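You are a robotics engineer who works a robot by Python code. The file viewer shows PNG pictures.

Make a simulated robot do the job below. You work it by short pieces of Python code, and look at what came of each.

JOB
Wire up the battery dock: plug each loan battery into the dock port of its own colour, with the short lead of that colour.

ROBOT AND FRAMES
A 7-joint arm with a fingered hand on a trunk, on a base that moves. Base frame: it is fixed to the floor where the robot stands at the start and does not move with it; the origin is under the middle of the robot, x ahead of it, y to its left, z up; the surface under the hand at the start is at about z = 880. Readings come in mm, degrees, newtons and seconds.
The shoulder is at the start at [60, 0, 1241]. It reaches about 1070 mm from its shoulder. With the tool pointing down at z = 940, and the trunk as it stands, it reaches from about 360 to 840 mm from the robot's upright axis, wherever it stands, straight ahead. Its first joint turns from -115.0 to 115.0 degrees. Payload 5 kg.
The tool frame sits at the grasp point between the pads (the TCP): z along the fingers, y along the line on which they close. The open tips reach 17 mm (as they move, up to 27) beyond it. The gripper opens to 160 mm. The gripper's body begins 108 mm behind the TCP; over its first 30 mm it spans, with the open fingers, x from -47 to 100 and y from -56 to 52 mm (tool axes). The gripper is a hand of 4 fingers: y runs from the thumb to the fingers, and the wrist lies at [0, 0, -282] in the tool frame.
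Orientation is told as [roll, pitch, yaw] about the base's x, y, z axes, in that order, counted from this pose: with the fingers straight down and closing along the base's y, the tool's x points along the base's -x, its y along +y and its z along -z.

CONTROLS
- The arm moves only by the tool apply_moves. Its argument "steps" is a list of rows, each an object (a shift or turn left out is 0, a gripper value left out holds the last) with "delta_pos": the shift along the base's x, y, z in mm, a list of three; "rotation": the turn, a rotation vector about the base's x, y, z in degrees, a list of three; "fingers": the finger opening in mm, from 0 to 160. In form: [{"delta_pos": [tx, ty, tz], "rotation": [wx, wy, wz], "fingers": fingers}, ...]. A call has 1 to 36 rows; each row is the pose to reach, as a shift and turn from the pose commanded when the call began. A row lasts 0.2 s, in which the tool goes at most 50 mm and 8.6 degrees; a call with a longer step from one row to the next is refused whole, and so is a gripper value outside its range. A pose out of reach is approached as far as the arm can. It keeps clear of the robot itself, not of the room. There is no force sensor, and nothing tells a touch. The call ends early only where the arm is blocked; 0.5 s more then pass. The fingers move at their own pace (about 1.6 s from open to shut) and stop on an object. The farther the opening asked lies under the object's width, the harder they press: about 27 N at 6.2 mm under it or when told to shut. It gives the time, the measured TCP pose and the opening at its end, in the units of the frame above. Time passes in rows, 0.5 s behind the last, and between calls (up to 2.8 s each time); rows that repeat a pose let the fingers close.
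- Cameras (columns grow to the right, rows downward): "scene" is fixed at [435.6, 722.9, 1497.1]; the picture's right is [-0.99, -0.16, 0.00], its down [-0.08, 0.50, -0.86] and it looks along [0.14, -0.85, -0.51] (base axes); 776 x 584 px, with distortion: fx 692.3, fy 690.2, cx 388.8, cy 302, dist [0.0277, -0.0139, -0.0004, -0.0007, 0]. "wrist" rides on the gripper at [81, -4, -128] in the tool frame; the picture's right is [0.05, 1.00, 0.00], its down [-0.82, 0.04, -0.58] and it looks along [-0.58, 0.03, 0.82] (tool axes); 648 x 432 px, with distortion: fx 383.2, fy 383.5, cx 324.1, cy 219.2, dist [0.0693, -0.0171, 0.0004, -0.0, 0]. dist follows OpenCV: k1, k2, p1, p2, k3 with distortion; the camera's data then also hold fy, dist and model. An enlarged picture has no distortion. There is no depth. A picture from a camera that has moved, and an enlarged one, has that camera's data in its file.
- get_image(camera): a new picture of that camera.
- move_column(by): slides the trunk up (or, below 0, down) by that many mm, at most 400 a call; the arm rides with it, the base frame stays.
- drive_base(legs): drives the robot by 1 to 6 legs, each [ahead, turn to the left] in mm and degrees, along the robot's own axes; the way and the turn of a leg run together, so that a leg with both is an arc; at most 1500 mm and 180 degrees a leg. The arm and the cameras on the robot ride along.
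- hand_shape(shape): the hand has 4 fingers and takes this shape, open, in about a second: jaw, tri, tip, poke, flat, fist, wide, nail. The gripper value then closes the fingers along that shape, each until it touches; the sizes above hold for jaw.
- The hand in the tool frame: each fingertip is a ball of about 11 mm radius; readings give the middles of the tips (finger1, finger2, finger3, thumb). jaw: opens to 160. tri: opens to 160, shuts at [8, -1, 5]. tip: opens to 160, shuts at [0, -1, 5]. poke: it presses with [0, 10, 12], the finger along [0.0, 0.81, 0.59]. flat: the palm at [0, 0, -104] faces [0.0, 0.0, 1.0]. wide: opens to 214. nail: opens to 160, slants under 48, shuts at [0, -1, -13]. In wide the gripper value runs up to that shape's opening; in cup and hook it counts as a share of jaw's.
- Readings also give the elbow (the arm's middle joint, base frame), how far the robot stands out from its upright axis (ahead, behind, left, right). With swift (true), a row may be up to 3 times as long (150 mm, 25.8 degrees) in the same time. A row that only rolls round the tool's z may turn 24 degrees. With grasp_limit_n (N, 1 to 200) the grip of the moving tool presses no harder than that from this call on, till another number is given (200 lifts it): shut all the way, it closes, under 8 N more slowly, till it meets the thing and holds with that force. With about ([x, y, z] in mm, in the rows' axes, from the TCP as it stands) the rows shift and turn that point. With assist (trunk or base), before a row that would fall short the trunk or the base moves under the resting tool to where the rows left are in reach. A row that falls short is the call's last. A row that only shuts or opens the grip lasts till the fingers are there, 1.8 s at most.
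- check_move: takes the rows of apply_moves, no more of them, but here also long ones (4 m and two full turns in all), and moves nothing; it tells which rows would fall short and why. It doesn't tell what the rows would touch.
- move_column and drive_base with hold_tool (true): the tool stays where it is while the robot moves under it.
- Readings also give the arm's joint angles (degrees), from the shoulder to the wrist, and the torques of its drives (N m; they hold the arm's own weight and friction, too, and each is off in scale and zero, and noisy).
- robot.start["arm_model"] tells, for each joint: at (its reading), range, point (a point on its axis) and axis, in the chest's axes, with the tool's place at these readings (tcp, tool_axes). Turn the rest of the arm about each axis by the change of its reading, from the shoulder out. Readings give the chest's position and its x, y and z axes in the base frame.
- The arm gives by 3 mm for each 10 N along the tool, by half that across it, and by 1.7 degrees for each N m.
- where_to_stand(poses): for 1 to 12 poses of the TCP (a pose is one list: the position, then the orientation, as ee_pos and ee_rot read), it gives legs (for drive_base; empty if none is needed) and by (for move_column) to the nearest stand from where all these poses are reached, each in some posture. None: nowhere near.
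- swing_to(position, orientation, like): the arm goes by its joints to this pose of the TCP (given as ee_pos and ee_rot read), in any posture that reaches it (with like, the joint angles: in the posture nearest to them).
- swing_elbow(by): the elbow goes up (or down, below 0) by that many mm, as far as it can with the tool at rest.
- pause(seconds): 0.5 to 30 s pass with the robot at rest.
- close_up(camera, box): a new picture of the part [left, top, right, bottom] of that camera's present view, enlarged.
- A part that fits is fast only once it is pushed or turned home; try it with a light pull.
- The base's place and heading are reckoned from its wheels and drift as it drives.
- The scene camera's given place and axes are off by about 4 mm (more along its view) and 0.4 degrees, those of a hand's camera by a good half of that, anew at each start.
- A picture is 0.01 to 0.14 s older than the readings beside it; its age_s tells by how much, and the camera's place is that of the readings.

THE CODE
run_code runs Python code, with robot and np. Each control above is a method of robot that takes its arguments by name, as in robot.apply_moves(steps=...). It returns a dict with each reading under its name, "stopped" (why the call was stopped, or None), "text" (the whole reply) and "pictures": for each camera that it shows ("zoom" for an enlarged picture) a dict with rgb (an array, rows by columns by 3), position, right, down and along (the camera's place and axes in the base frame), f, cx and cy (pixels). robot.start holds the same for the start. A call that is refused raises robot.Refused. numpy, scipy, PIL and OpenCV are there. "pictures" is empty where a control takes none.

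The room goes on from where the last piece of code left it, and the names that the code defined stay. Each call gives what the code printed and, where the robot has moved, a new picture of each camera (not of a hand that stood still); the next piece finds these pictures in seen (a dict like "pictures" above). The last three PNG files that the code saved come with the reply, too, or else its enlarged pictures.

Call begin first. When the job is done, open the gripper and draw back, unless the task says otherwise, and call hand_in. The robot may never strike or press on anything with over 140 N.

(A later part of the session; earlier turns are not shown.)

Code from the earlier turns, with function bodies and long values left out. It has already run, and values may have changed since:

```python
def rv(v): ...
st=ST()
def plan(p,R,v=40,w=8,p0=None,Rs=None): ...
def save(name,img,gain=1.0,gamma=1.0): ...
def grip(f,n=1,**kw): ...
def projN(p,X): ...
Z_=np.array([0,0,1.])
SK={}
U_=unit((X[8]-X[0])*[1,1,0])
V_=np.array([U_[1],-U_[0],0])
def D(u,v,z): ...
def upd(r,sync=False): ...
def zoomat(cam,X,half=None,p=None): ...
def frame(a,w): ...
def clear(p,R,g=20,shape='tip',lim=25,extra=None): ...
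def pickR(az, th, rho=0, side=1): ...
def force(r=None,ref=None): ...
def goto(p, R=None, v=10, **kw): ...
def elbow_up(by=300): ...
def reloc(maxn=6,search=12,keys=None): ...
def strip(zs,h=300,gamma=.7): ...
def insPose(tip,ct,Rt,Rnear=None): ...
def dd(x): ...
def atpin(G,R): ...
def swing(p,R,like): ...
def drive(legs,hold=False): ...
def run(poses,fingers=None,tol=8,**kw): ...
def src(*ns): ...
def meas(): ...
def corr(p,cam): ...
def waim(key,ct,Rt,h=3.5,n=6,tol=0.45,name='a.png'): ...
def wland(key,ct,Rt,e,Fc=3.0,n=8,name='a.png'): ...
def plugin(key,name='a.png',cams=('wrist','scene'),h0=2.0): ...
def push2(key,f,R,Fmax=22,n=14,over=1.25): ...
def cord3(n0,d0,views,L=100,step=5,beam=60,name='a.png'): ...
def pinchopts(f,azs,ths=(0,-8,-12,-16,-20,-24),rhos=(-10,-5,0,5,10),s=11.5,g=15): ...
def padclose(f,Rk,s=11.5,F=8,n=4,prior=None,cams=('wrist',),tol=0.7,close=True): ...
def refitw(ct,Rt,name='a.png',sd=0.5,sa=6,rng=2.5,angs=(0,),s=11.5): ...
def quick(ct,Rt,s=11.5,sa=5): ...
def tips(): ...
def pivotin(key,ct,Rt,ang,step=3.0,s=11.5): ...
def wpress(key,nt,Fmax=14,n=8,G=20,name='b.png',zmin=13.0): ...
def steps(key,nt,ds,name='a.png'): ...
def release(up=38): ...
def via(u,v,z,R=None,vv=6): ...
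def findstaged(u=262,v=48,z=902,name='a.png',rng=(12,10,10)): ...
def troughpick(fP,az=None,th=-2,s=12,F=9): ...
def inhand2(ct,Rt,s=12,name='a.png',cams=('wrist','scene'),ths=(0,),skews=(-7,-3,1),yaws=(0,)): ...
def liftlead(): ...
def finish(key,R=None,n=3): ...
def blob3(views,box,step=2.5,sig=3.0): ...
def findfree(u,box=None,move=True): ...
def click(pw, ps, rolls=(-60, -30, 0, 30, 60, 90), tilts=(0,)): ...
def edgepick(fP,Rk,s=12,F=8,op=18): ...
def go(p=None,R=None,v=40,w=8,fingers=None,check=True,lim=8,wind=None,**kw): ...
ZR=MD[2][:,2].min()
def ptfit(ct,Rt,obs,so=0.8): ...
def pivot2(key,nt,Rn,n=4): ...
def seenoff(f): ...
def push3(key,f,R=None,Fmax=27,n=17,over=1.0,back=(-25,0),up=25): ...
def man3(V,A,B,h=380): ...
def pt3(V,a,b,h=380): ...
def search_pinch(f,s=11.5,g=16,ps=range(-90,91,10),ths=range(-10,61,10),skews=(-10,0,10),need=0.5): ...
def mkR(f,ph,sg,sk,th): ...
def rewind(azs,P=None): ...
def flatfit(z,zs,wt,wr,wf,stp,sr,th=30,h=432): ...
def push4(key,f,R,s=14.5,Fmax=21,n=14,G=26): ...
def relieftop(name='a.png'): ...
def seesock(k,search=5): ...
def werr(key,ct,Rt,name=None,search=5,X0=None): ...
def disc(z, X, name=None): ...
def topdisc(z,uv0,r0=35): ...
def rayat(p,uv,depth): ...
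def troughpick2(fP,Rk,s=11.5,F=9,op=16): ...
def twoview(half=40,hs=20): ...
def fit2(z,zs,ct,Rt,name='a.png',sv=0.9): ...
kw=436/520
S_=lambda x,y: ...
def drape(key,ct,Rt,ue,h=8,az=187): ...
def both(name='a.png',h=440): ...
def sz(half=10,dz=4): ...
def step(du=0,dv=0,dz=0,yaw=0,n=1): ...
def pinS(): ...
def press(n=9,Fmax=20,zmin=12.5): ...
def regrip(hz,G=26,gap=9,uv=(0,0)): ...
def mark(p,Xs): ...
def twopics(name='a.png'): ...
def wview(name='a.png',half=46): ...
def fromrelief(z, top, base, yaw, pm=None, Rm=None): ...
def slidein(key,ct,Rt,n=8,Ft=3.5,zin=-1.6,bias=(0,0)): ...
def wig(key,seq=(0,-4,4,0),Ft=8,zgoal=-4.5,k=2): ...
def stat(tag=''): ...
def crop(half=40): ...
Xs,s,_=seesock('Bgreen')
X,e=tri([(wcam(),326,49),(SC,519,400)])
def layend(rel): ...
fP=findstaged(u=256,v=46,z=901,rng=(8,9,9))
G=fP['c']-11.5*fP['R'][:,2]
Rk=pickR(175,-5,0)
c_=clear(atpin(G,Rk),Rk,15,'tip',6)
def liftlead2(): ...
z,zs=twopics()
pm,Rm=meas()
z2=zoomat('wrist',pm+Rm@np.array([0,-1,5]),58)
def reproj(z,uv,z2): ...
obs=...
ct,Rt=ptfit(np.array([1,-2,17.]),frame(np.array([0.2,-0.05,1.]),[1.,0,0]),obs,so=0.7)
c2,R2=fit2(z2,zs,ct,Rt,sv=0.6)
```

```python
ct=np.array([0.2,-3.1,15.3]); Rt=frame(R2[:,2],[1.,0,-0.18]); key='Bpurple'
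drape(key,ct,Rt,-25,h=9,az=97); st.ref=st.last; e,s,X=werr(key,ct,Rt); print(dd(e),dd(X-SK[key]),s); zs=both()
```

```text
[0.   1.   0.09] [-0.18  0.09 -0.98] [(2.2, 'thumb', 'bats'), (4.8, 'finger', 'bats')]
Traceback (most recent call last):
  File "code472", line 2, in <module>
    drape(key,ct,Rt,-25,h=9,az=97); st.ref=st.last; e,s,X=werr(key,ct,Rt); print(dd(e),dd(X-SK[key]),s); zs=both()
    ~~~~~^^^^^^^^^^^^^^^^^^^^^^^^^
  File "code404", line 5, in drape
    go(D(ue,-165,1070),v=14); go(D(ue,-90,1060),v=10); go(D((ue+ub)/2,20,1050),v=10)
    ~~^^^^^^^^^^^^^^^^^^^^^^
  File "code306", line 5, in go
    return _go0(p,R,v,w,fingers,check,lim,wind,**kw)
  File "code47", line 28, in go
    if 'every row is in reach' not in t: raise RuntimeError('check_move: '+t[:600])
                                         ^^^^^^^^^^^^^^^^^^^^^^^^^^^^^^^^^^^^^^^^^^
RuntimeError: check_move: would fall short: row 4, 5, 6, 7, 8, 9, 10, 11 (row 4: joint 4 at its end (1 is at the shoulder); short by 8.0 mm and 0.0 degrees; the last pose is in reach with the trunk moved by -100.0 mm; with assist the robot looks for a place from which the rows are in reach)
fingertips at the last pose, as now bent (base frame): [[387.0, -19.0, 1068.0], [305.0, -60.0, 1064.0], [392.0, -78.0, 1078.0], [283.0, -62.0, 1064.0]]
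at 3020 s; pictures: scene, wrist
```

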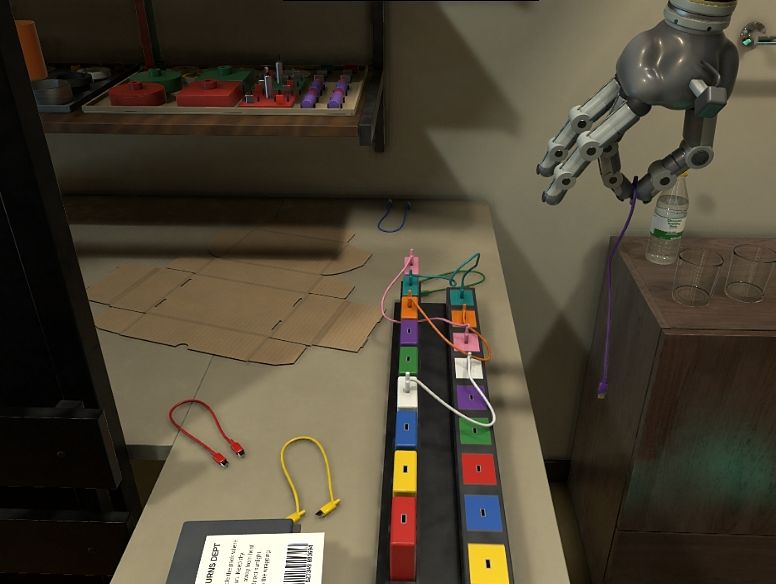

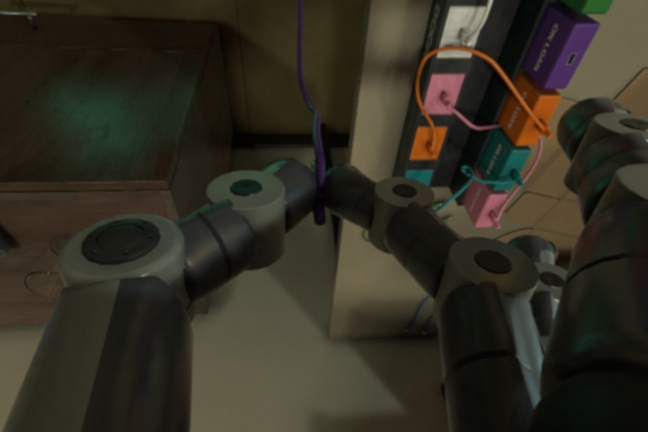

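```python
RI=st.R.copy(); drive([[-100,0]],hold=True); st.p=meas()[0]; ue=-25; ub=-66; pI,RI=insPose(SK[key]+Z_*9,ct,Rt,pickR(97,0,0))
go(D(ue,-165,1070),RI,v=14); go(D(ue,-90,1065),v=10); go(D((ue+ub)/2,20,1055),v=10); reloc()
goto(pI+Z_*14,RI,v=8); goto(pI,RI,v=5,check=False)
st.ref=st.last; e,s,X=werr(key,ct,Rt); print(dd(e),dd(X-SK[key]),s); zs=both()
```

```text
drive None base (u,v),heading (array([  93.09, -603.16]), np.float64(-5.08313472395263)) tool [ -23.2 -169.9 1208.8] err [-0.12  1.8  -1.2 ]
reloc: too few ['Bpurple']
[-1.28  1.72  8.39] [-0.4 -1.7  0. ] 2.0321505069732666
at 3038 s; pictures: scene, wrist, a.png
```

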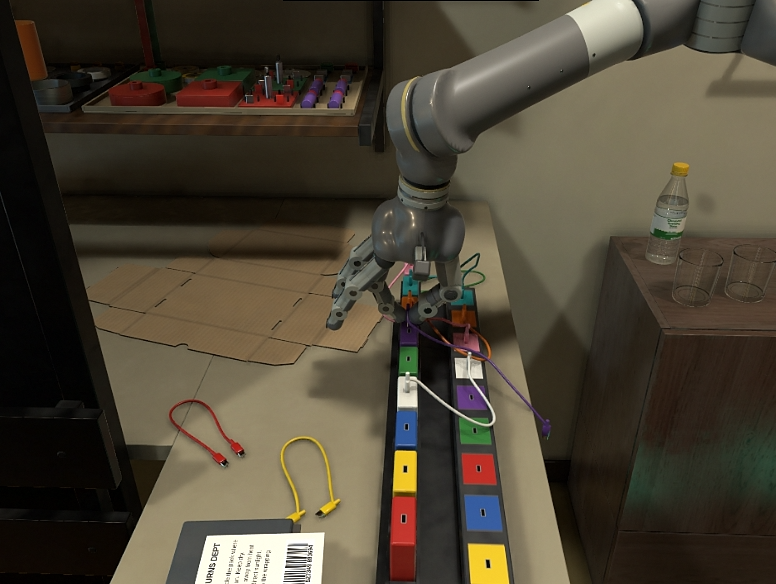

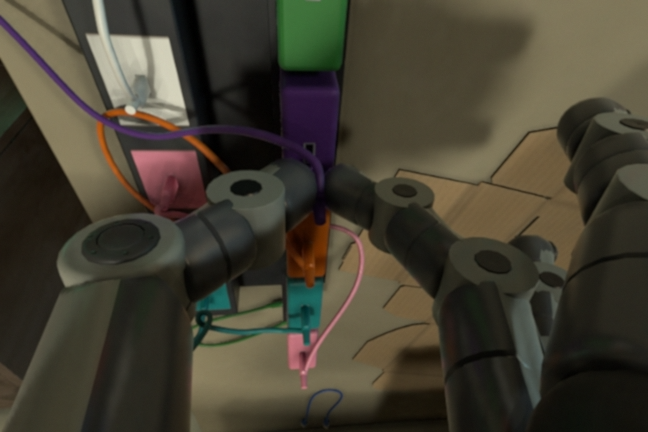

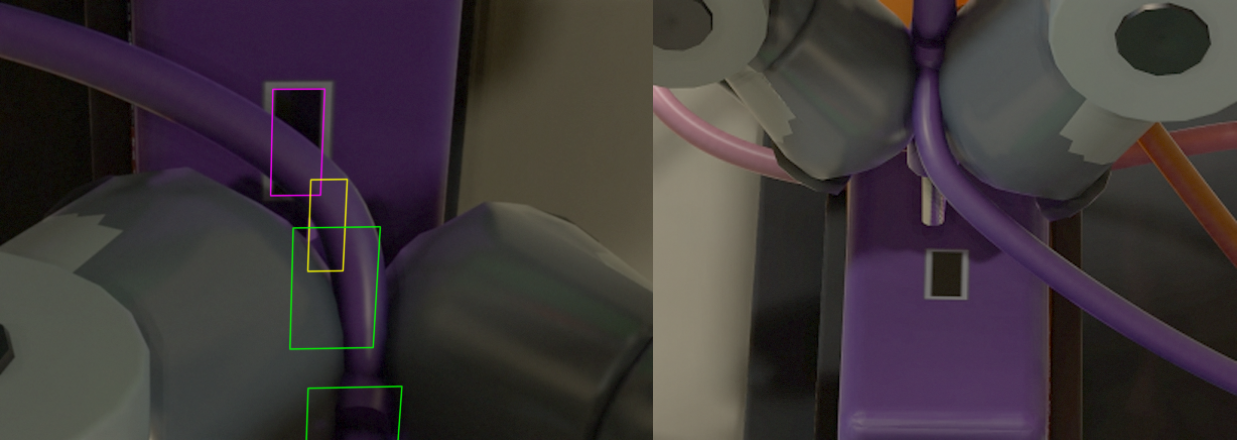

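```python
e=waim(key,ct,Rt,h=3,n=4,tol=0.4,name=None); st.ref=st.last; zs=both()
```

```text
aim [-1.28  1.72  5.39] 2.0
  aim [ 0.47 -0.89 -0.3 ] 1.1
  aim [ 0.16 -0.84  0.09] 1.2
  aim [-0.33  0.3  -0.34] 1.1
  aim [ 0.16 -1.02  0.35] 1.4
at 3042 s; pictures: scene, wrist, a.png
```

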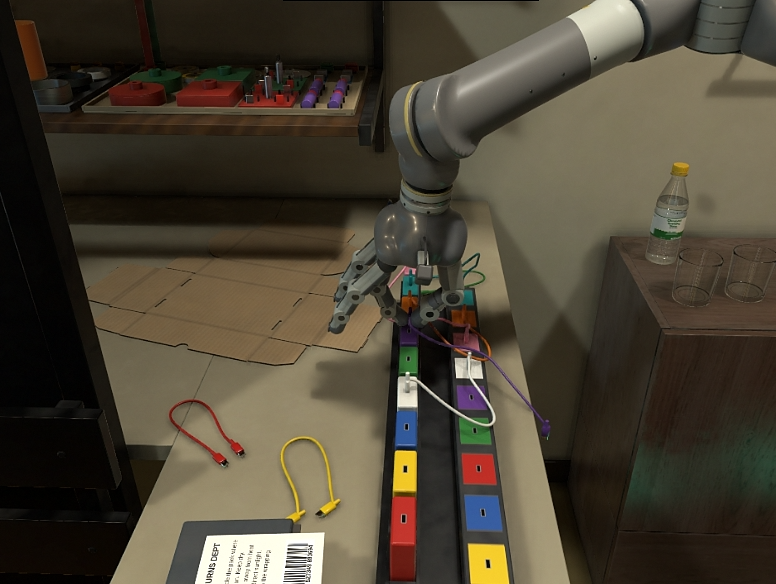

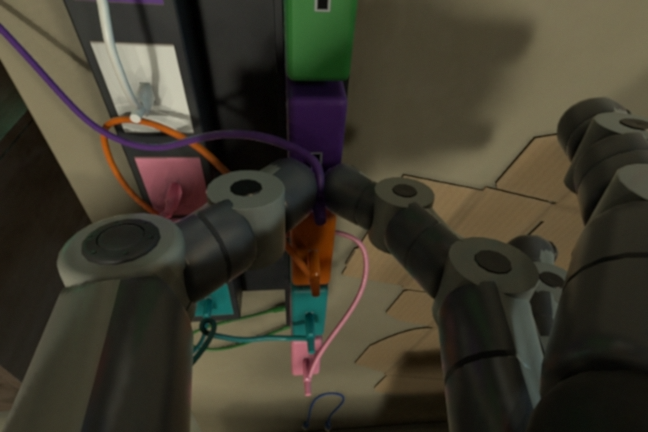

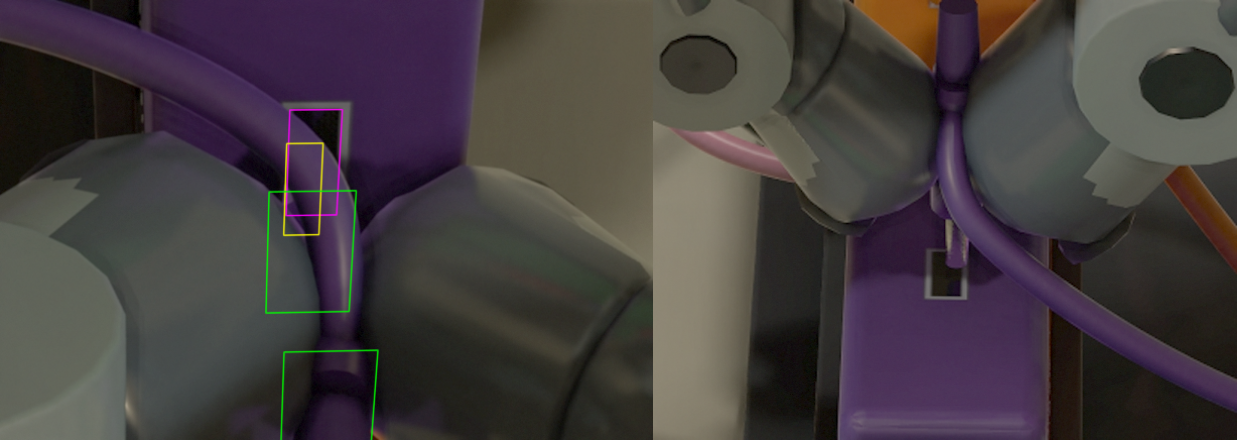

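```python
def land2(key,ct,Rt,n=9,Ft=3.0,zin=-2.2,bias=(0,0),name='a.png'):
    ims=[]
    for i in range(n+1):
        e,s,X=werr(key,ct,Rt,search=2.0,X0=st.X); e=dd(e); F=dd(force(ref=st.ref)); print('  land',e.round(2),'F',F.round(1),'%.1f'%s); ims.append(sz()[100:480,60:280])
        if e[2]<zin or i==n: break
        lat=np.array([bias[0]-e[0],bias[1]-e[1]]); L=np.linalg.norm(lat); lat=lat*min(0.6,0.7/max(L,1e-6))
        dz=float(np.clip((F[2]-Ft)*0.4,-1.1,0.8))
        if e[2]<1.6 and e[2]>-0.5 and L>0.7: dz=max(dz,-0.4)
        run([(st.p+lat[0]*U_+lat[1]*V_+dz*Z_,st.R)],tol=14)
    save(name,np.hstack(ims[-6:])); return e
e=land2(key,ct,Rt,bias=(0,0.1))
```

```text
land [ 0.16 -0.92  3.35] F [0. 0. 0.] 1.4
  land [-0.36  0.32  1.67] F [-0.4 -0.6  0.7] 0.8
  land [ 1.71 -1.65  2.22] F [ 0.1 -0.2  0. ] 1.1
  land [1.7  1.07 0.44] F [-0.4 -1.2  1. ] 0.3
  land [ 0.13 -2.1   0.27] F [-0.   0.4  0.1] 0.4
  land [-0.85 -0.05 -0.22] F [-0.4 -0.   1.8] 0.6
  land [-0.45 -0.03 -0.55] F [-1.   0.4  0.7] 0.4
  land [ 1.46 -2.94 -0.69] F [-1.   0.4  1.2] 0.3
  land [ 1.31 -3.41 -1.  ] F [-0.7 -0.9  3.2] 0.5
  land [ 1.26 -3.46 -1.  ] F [-0.8  0.2  2.4] 0.5
at 3046 s; pictures: scene, wrist, a.png
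```

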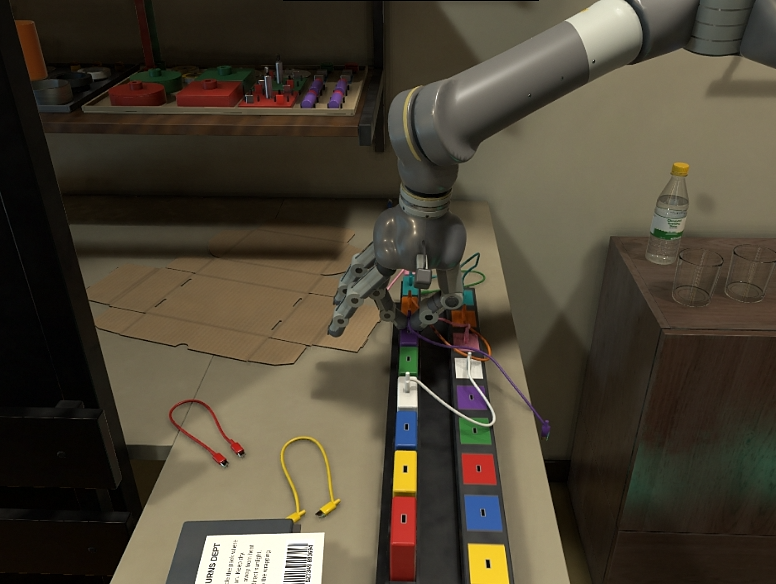

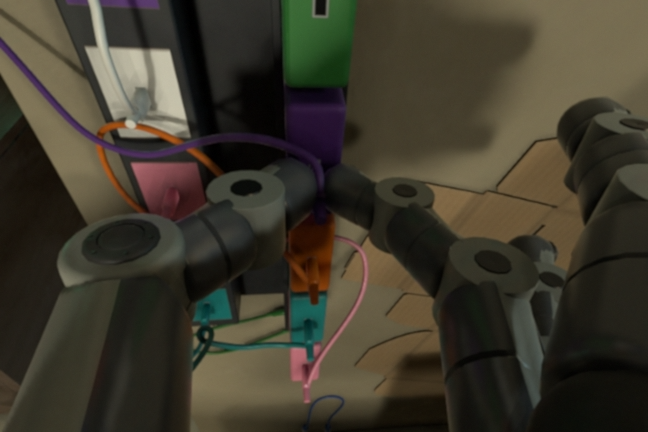

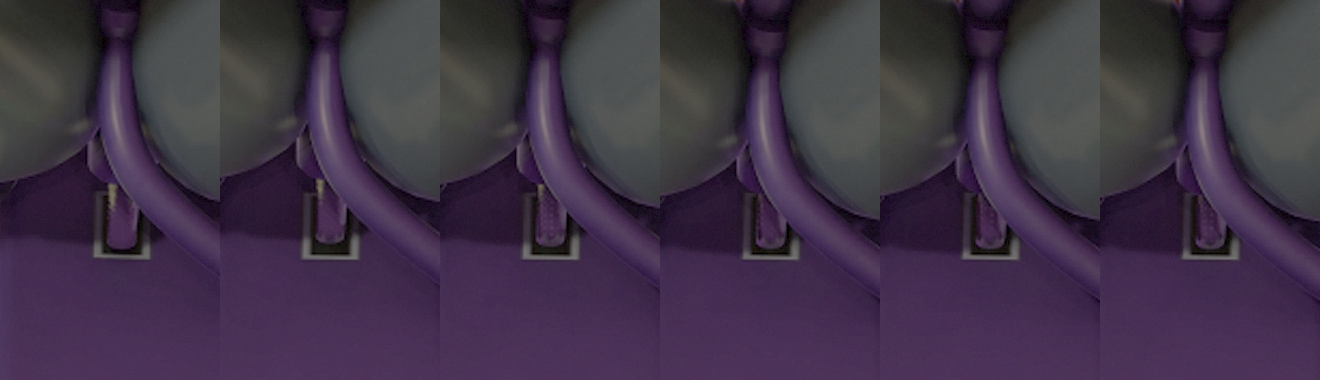

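```python
grip(0,1,grasp_limit_n=20); run([(st.p-0.8*V_,st.R)],tol=14); ims=press(n=10,Fmax=15,zmin=11.3); save('a.png',np.hstack(ims[-6:]),gamma=.8)
```

```text
pinch-S [ 3.  -1.8 15.1] F [-0.7  0.   3.7] 0.0
  pinch-S [ 3.1 -1.4 14.9] F [-0.4 -0.5  5. ] 0.0
  pinch-S [ 2.9 -1.4 14.5] F [ 0.7 -0.8  6.4] 0.0
  pinch-S [ 2.5 -1.  14.3] F [ 1.1 -1.2  8.5] 0.1
  pinch-S [ 2.5 -0.7 14. ] F [ 0.8 -1.9 10.4] 0.2
  pinch-S [ 2.6 -0.8 13.9] F [ 0.1 -2.9 14. ] 0.4
  pinch-S [ 2.6 -0.7 13.9] F [ 0.  -1.5 12.2] 0.5
  pinch-S [ 2.4 -0.5 14.3] F [-0.5 -3.1 17.8] 0.7
at 3050 s; pictures: scene, wrist, a.png
```

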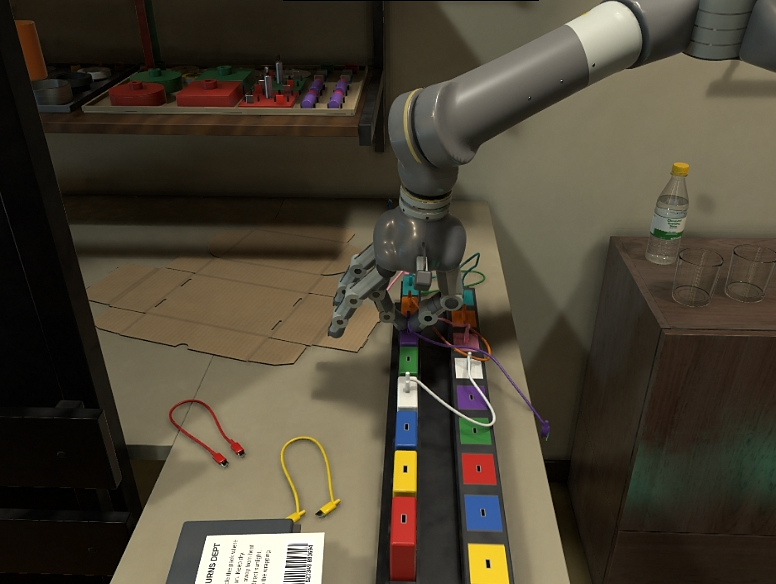

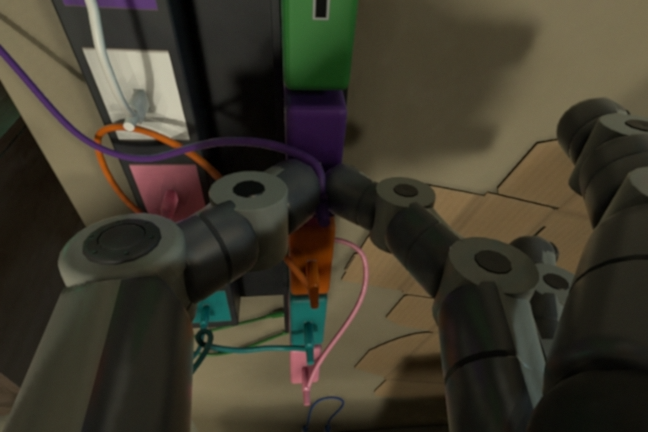

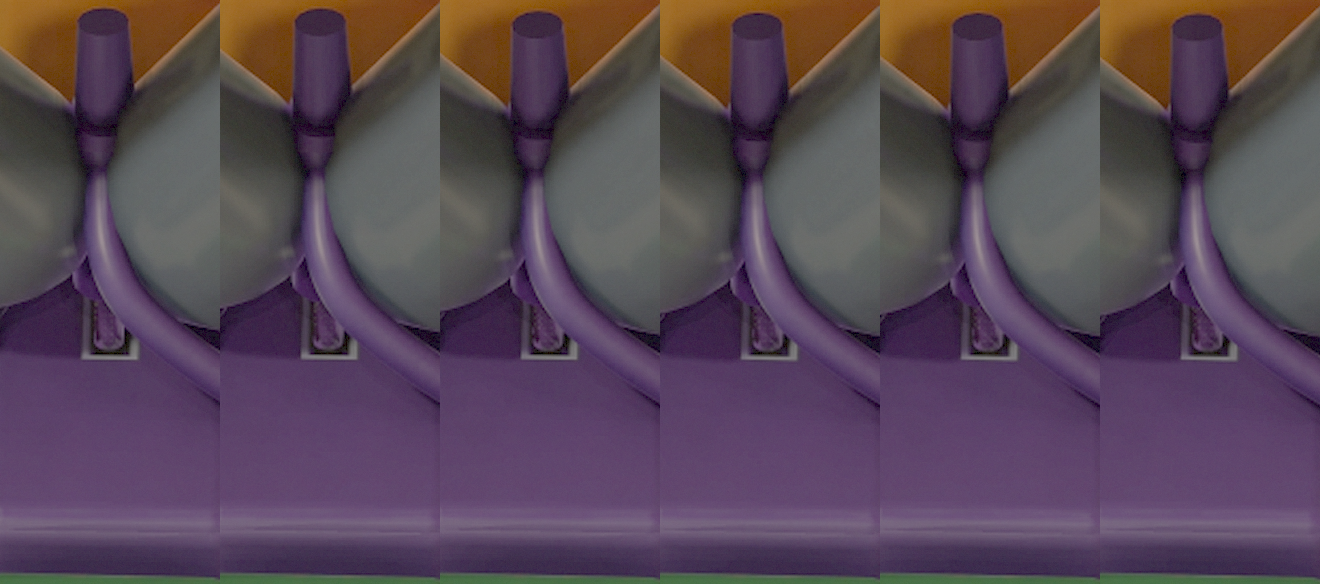

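```python
def twist(seq=(0,-4,-8,-4,0,4,8,4),Ft=10,zmin=11.5):
    ims=[]; y0=0
    for a in seq:
        F=dd(force(ref=st.ref)); Q=rv(Z_*(a-y0)); y0=a; piv=st.p+st.R@(ct+7.2*Rt[:,2])
        run([(piv+Q@(st.p-piv)+U_*np.clip(F[0]*0.2,-0.6,0.6)+V_*np.clip(F[1]*0.25,-0.7,0.7)+Z_*float(np.clip((F[2]-Ft)*0.35,-1.2,2.5)),Q@st.R)]*2,tol=16)
        e=pinS(); print('  twist',a,e.round(1),dd(force(ref=st.ref)).round(1)); ims.append(sz()[:,60:280])
        if e[2]<zmin: break
    return ims
ims=twist(seq=(0,-4,-8,0,4,8)); save('a.png',np.hstack(ims[-6:]),gamma=.7)
```

```text
twist 0 [ 2.4 -0.4 14.2] [-0.7 -0.1 12. ]
  twist -4 [ 3.2 -1.3 14.4] [-1.8 -0.1 11.2]
  twist -8 [ 2.1 -0.8 14.4] [ 0.3 -1.2 11.3]
  twist 0 [ 2.8 -0.8 14.3] [ 0.5  0.6 10.6]
  twist 4 [ 2.9 -0.8 13.6] [ 1.4  0.7 10.9]
  twist 8 [ 3.7 -0.5 13.2] [0.5 1.  8.8]
at 3054 s; pictures: scene, wrist, a.png
```

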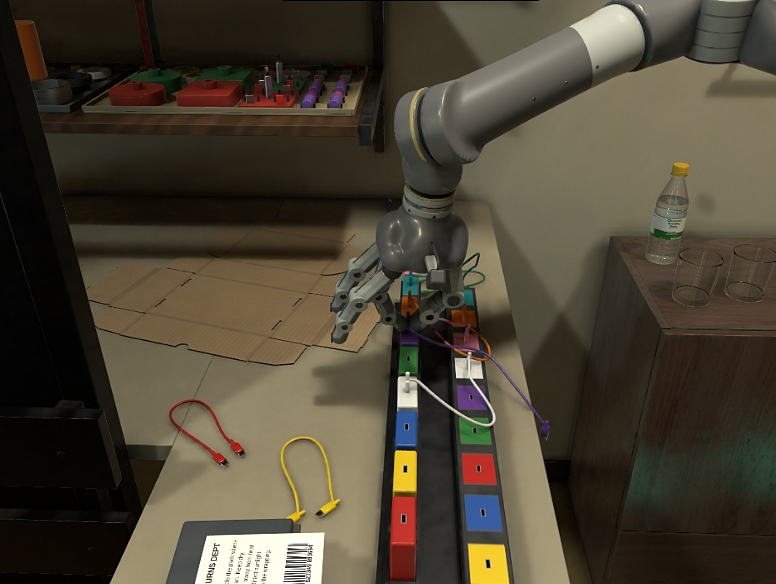

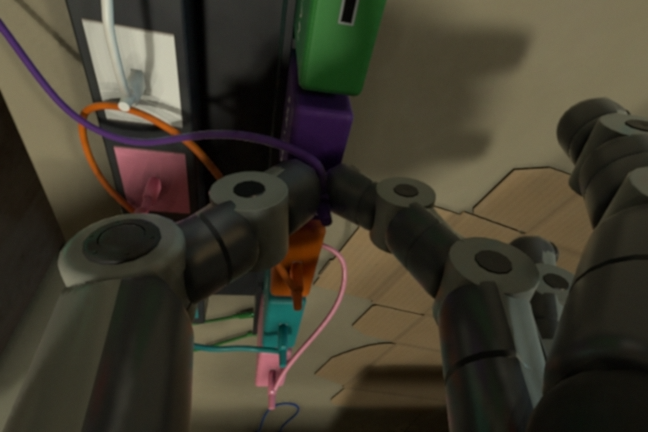

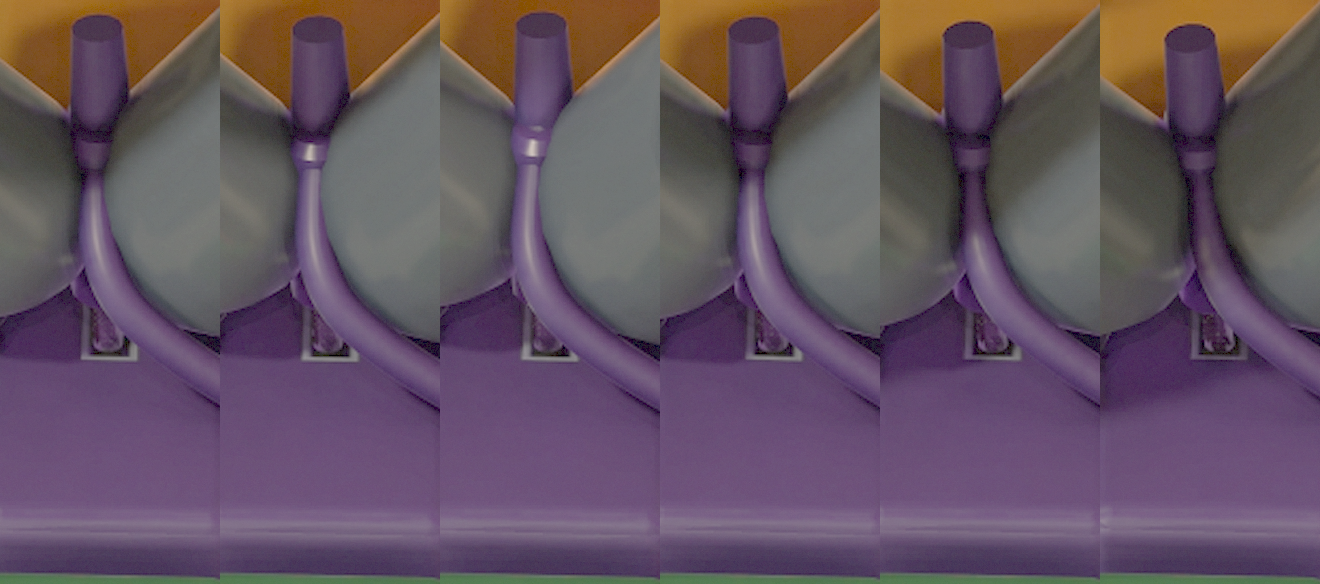

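```python
Q=rv(Z_*-3); piv=st.p+st.R@(ct+7.2*Rt[:,2]); sg=1 if dd(rv(U_*5)@Z_)[1]<0 else -1; Q=rv(U_*sg*2)@Q
run([(piv+Q@(st.p-piv)-1.5*V_,Q@st.R)]*2,tol=16); im=sz()[:,60:280]; print(pinS(),dd(force(ref=st.ref)))
ims=press(n=6,Fmax=16,zmin=11.3); save('a.png',np.hstack([im]+ims[-5:]),gamma=.7)
```

```text
[ 2.6  -2.26 13.5 ] [0.05 2.7  9.63]
  pinch-S [ 2.6 -2.3 13.4] F [ 0.4  1.9 12.2] 1.2
  pinch-S [ 2.6 -2.5 13.2] F [ 0.1  0.2 16.9] 1.5
at 3055 s; pictures: scene, wrist, a.png
```

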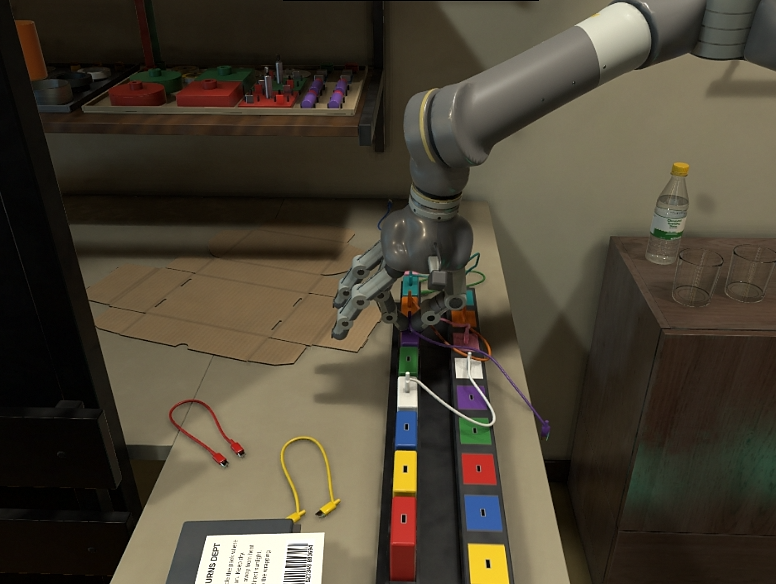

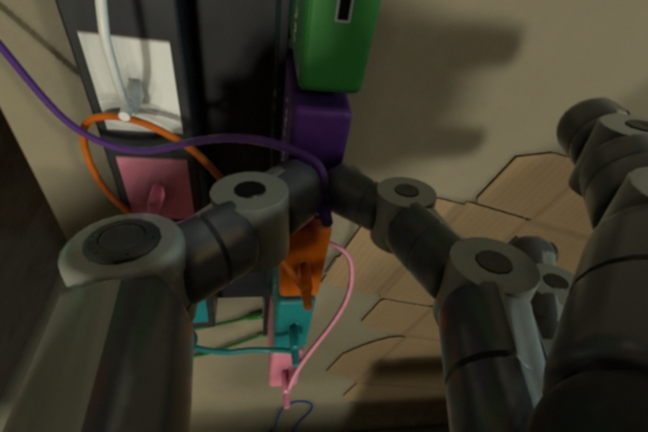

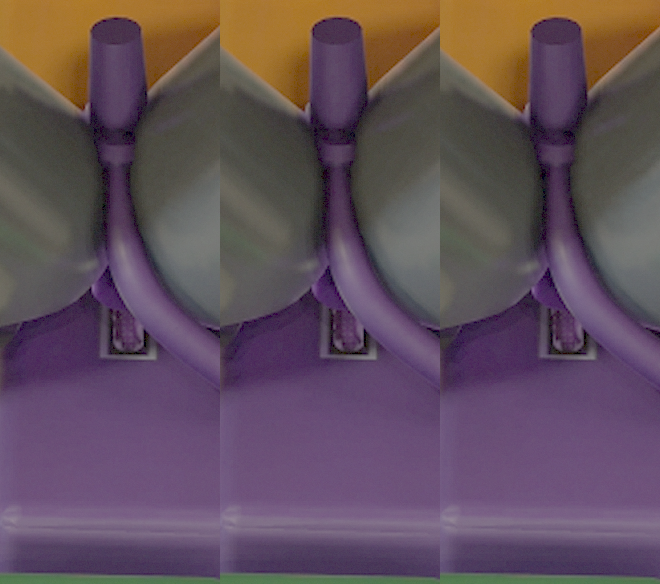

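```python
im=regrip(18.8,uv=(0.2,-1.6),G=25); ims=press(n=11,Fmax=20,zmin=12.5); save('a.png',np.hstack([im]+ims[-5:]),gamma=.7)
```

```text
regrip at [-0.4 -2.  19. ]
  pinch-S [-0.2 -2.7 18.3] F [0.  0.7 2.3] 1.5
  pinch-S [-0.3 -2.8 18.3] F [ 0.1 -0.1  4.4] 1.5
  pinch-S [-0.1 -0.8 18.1] F [-0.1 -0.4  5.9] 1.7
  pinch-S [ 0.4 -1.3 17.8] F [-0.8 -0.   7. ] 1.7
  pinch-S [-0.  -2.5 16.6] F [0.1 1.1 8.8] 1.8
  pinch-S [ 0.2 -1.7 15.6] F [-0.4  0.5 10.5] 2.2
  pinch-S [-0.2 -1.6 15.2] F [-0.2 -2.  13.7] 2.1
  pinch-S [-0.5 -1.4 14.9] F [ 0.1 -0.  12.7] 2.1
  pinch-S [-0.9 -1.1 14.3] F [-2.   0.5 14.1] 2.6
  pinch-S [-0.4 -1.3 14.2] F [-2.2 -2.1 18.3] 2.9
  pinch-S [-1.9 -0.5 14. ] F [-2.4 -2.5 19.9] 3.6
at 3065 s; pictures: scene, wrist, a.png
```

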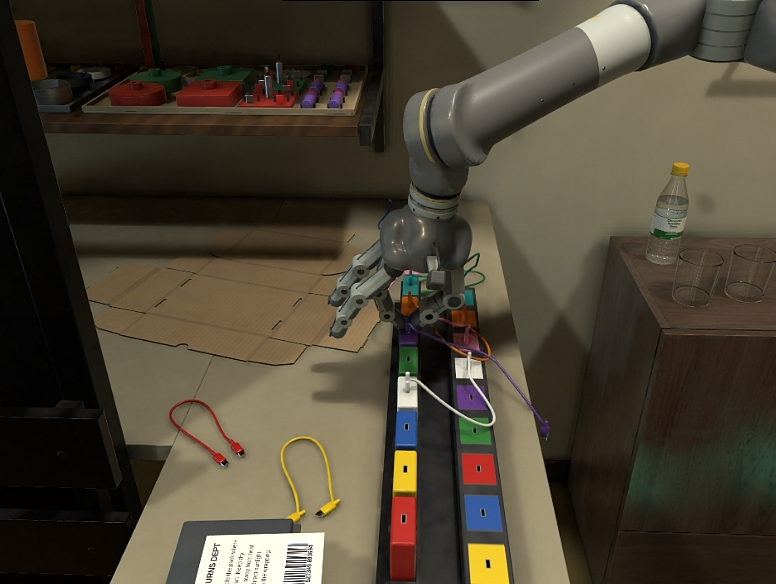

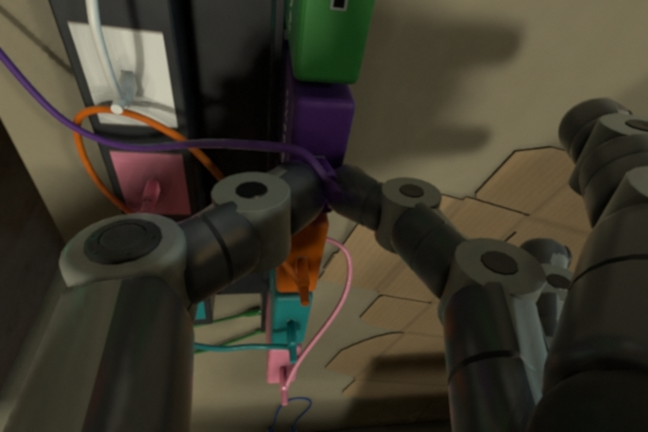

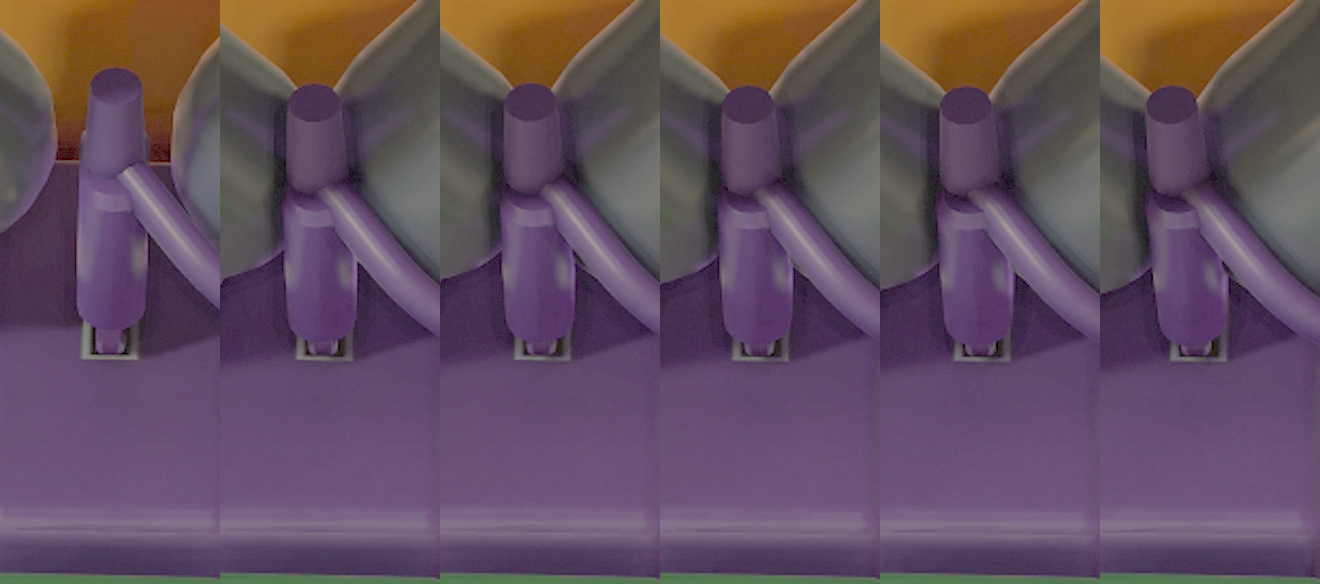

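```python
release(16); run(plan(st.p-U_*12+Z_*22,st.R,v=8)); f=plugin(key); save('b.png',sz(14),gamma=.8)
```

```text
cmd-meas [ 1.29 -0.1  -9.54]
wfix: no socket
Bpurple showing 1.8 lean u,v [13.2  9.2] rear [ 5.19  3.35 17.65] score 0.31
at 3069 s; pictures: scene, wrist, a.png, b.png
```

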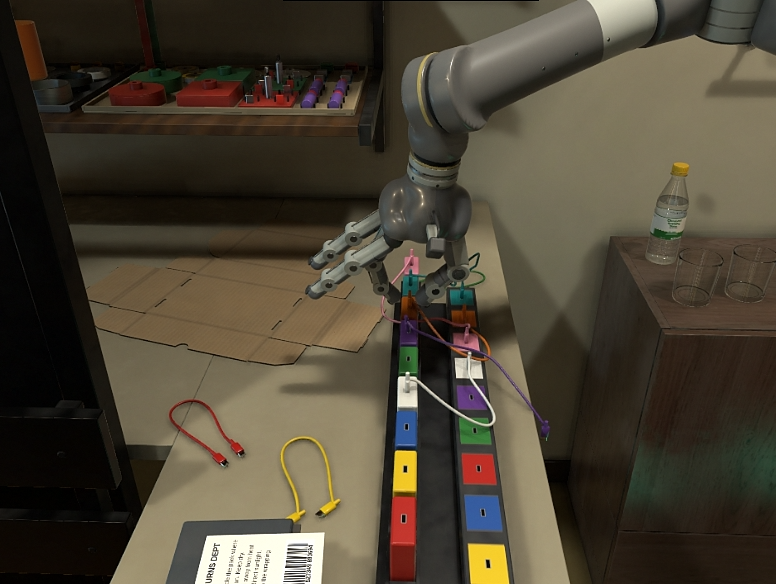

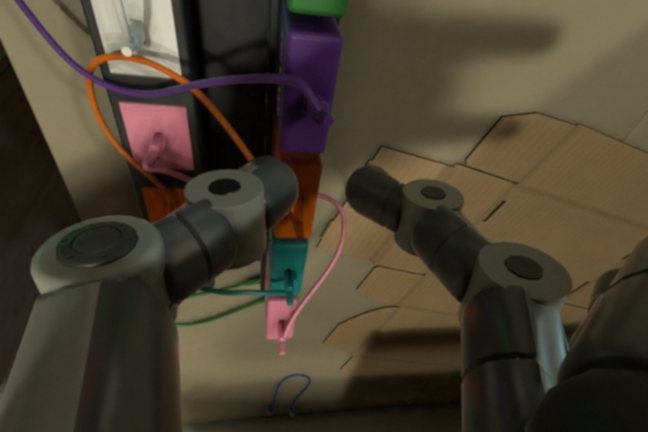

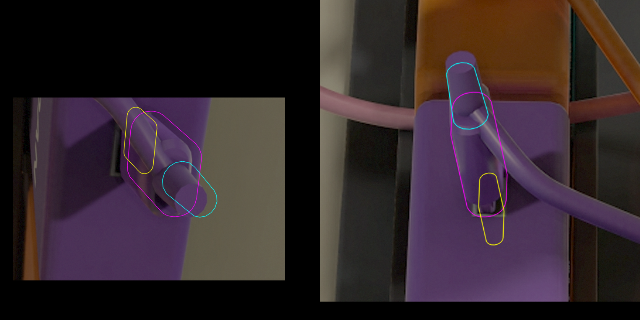

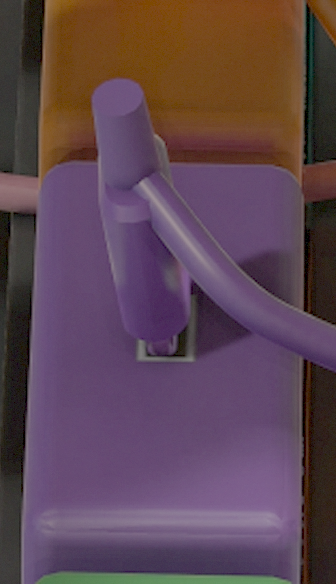

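```python
go(D(-60,70,1075),v=15); go(D(-60,70,1065),pickR(187,0,5),v=15,w=7); reloc()
pm,Rm=meas(); z=zoomat('wrist',SK[key]+Z_*12,40); zs=zoomat('scene',SK[key]+Z_*12,18); save('a.png',strip([z,zs],520),gamma=.45)
```

```text
Traceback (most recent call last):
  File "code481", line 1, in <module>
    go(D(-60,70,1075),v=15); go(D(-60,70,1065),pickR(187,0,5),v=15,w=7); reloc()
                             ~~^^^^^^^^^^^^^^^^^^^^^^^^^^^^^^^^^^^^^^^^
  File "code306", line 5, in go
    return _go0(p,R,v,w,fingers,check,lim,wind,**kw)
  File "code47", line 28, in go
    if 'every row is in reach' not in t: raise RuntimeError('check_move: '+t[:600])
                                         ^^^^^^^^^^^^^^^^^^^^^^^^^^^^^^^^^^^^^^^^^^
RuntimeError: check_move: would fall short: row 12, 13 (row 12: the arm would meet the robot's body; short by 0.0 mm and 4.0 degrees; another posture of the arm reaches the last pose; with assist the robot looks for a place from which the rows are in reach)
fingertips at the last pose, as now bent (base frame): [[486.0, 53.0, 1091.0], [529.0, -44.0, 1060.0], [546.0, 61.0, 1091.0], [535.0, -85.0, 1059.0]]
at 3070 s; pictures: scene, wrist
```

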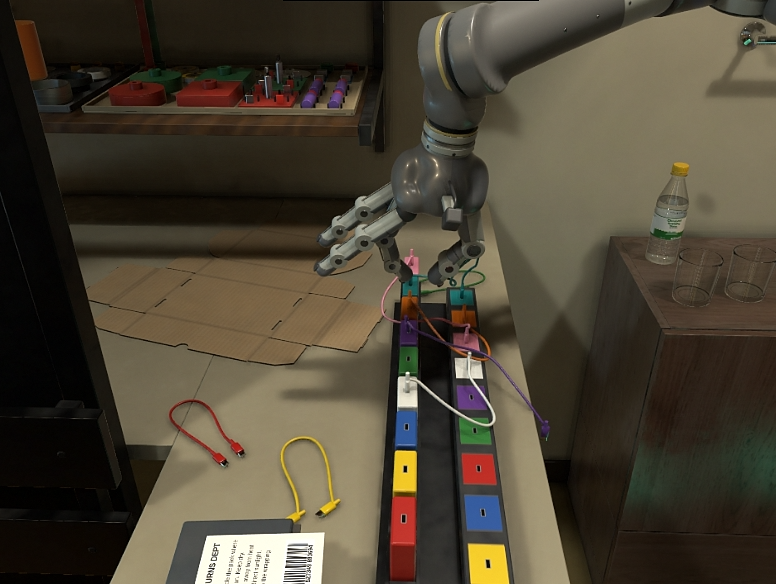

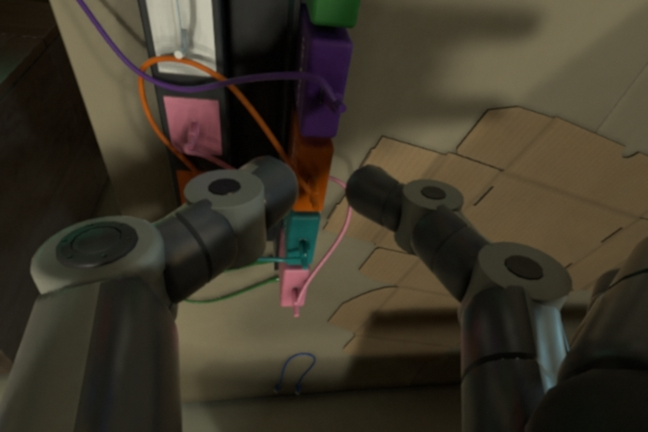

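```python
print(st.last['joint angles']); elbow_up()
go(D(-60,70,1065),pickR(187,0,5),v=15,w=7); reloc()
pm,Rm=meas(); z=zoomat('wrist',SK[key]+Z_*12,40); zs=zoomat('scene',SK[key]+Z_*12,18); save('a.png',strip([z,zs],520),gamma=.45)
```

```text
[51.9, 70.1, 78.7, 94.8, 123.7, -91.4, -120.6]
elbow [160.8, -68.0, 1573.5] [20.8, 38.6, 21.4, 94.6, 161.5, -50.4, -158.6] [ 0.11 -0.3   0.93]
Traceback (most recent call last):
  File "code482", line 2, in <module>
    go(D(-60,70,1065),pickR(187,0,5),v=15,w=7); reloc()
    ~~^^^^^^^^^^^^^^^^^^^^^^^^^^^^^^^^^^^^^^^^
  File "code306", line 5, in go
    return _go0(p,R,v,w,fingers,check,lim,wind,**kw)
  File "code47", line 28, in go
    if 'every row is in reach' not in t: raise RuntimeError('check_move: '+t[:600])
                                         ^^^^^^^^^^^^^^^^^^^^^^^^^^^^^^^^^^^^^^^^^^
RuntimeError: check_move: would fall short: row 12, 13 (row 12: the arm would meet the robot's body; short by 0.0 mm and 4.0 degrees; another posture of the arm reaches the last pose; with assist the robot looks for a place from which the rows are in reach)
fingertips at the last pose, as now bent (base frame): [[486.0, 53.0, 1091.0], [529.0, -44.0, 1060.0], [546.0, 61.0, 1091.0], [535.0, -85.0, 1059.0]]
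at 3073 s; pictures: scene, wrist
```

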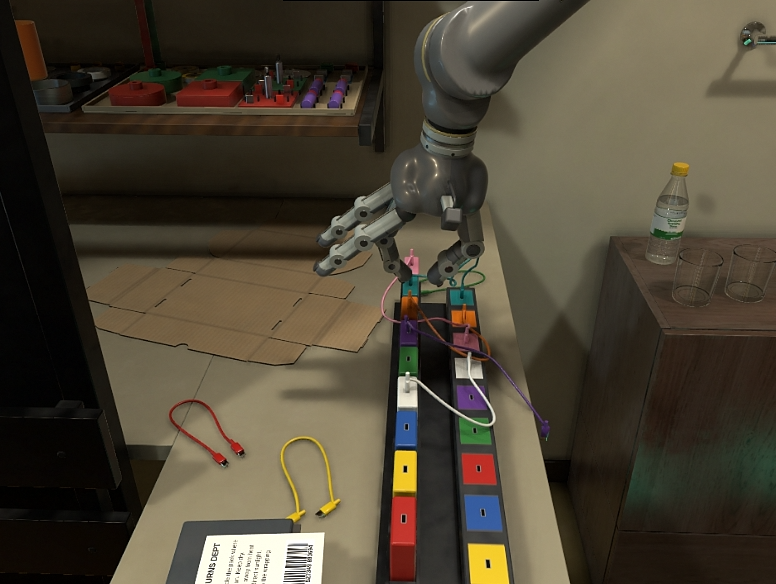

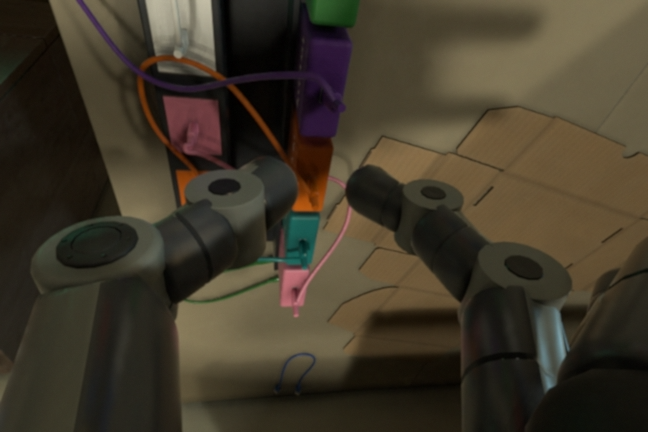

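```python
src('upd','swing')
go(D(-10,0,1230),v=25); print(st.last['joint angles'],st.last['ee_pos'],st.last['ee_rot'])
```

```text
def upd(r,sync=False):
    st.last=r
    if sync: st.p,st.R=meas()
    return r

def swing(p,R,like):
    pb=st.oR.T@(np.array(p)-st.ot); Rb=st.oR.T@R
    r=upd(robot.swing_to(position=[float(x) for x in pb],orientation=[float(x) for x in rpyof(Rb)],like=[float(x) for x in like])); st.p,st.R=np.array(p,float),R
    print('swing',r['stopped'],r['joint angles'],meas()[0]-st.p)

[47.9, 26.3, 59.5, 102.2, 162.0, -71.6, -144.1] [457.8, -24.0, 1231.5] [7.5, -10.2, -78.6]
at 3075 s; pictures: scene, wrist
```

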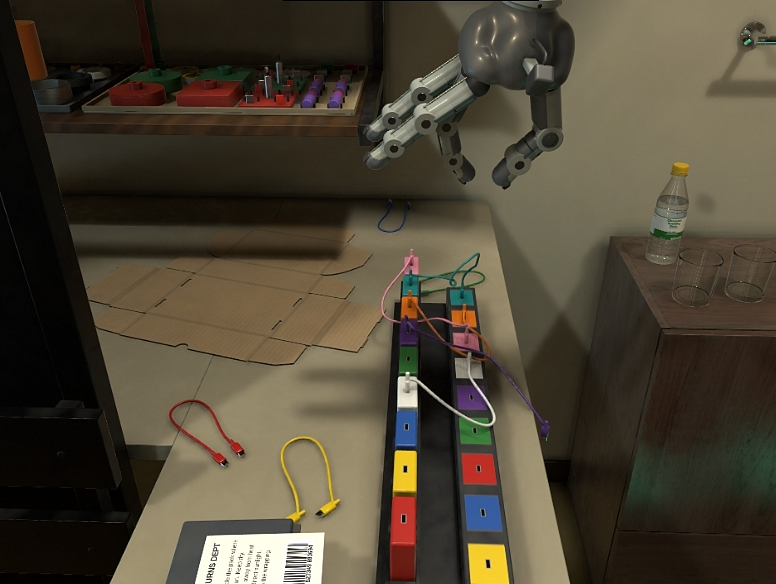

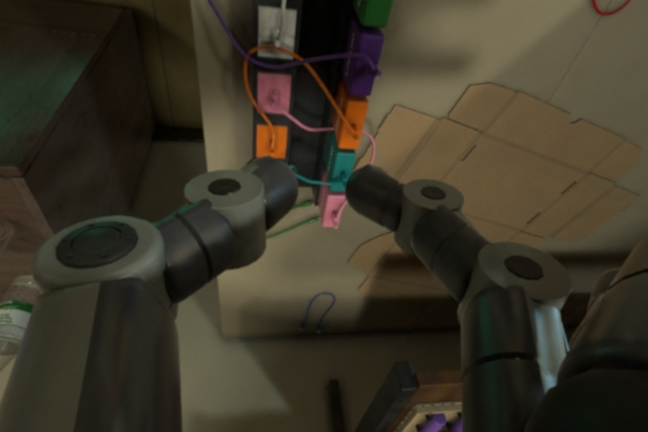

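```python
swing(D(10,-30,1250),pickR(140,0,0),[5,15,0,100,0,65,-80])
go(D(-60,70,1120),pickR(187,0,5),v=20,w=7); go(D(-60,70,1065),v=15); reloc(); print(st.last['joint angles'])
pm,Rm=meas(); z=zoomat('wrist',SK[key]+Z_*12,40); zs=zoomat('scene',SK[key]+Z_*12,18); save('a.png',strip([z,zs],520),gamma=.45)
```

```text
swing None [-5.8, 16.5, -11.6, 97.7, -18.5, 78.1, -76.5] [ 0.21 -0.86  0.78]
reloc ['Bgreen', 'Bblue'] [ 1.66 -0.33 -0.7  -0.01 -0.   -0.06] res 0.0 ok True
[10.1, 44.4, -1.2, 81.7, -10.8, 65.2, -127.5]
at 3084 s; pictures: scene, wrist, a.png
```

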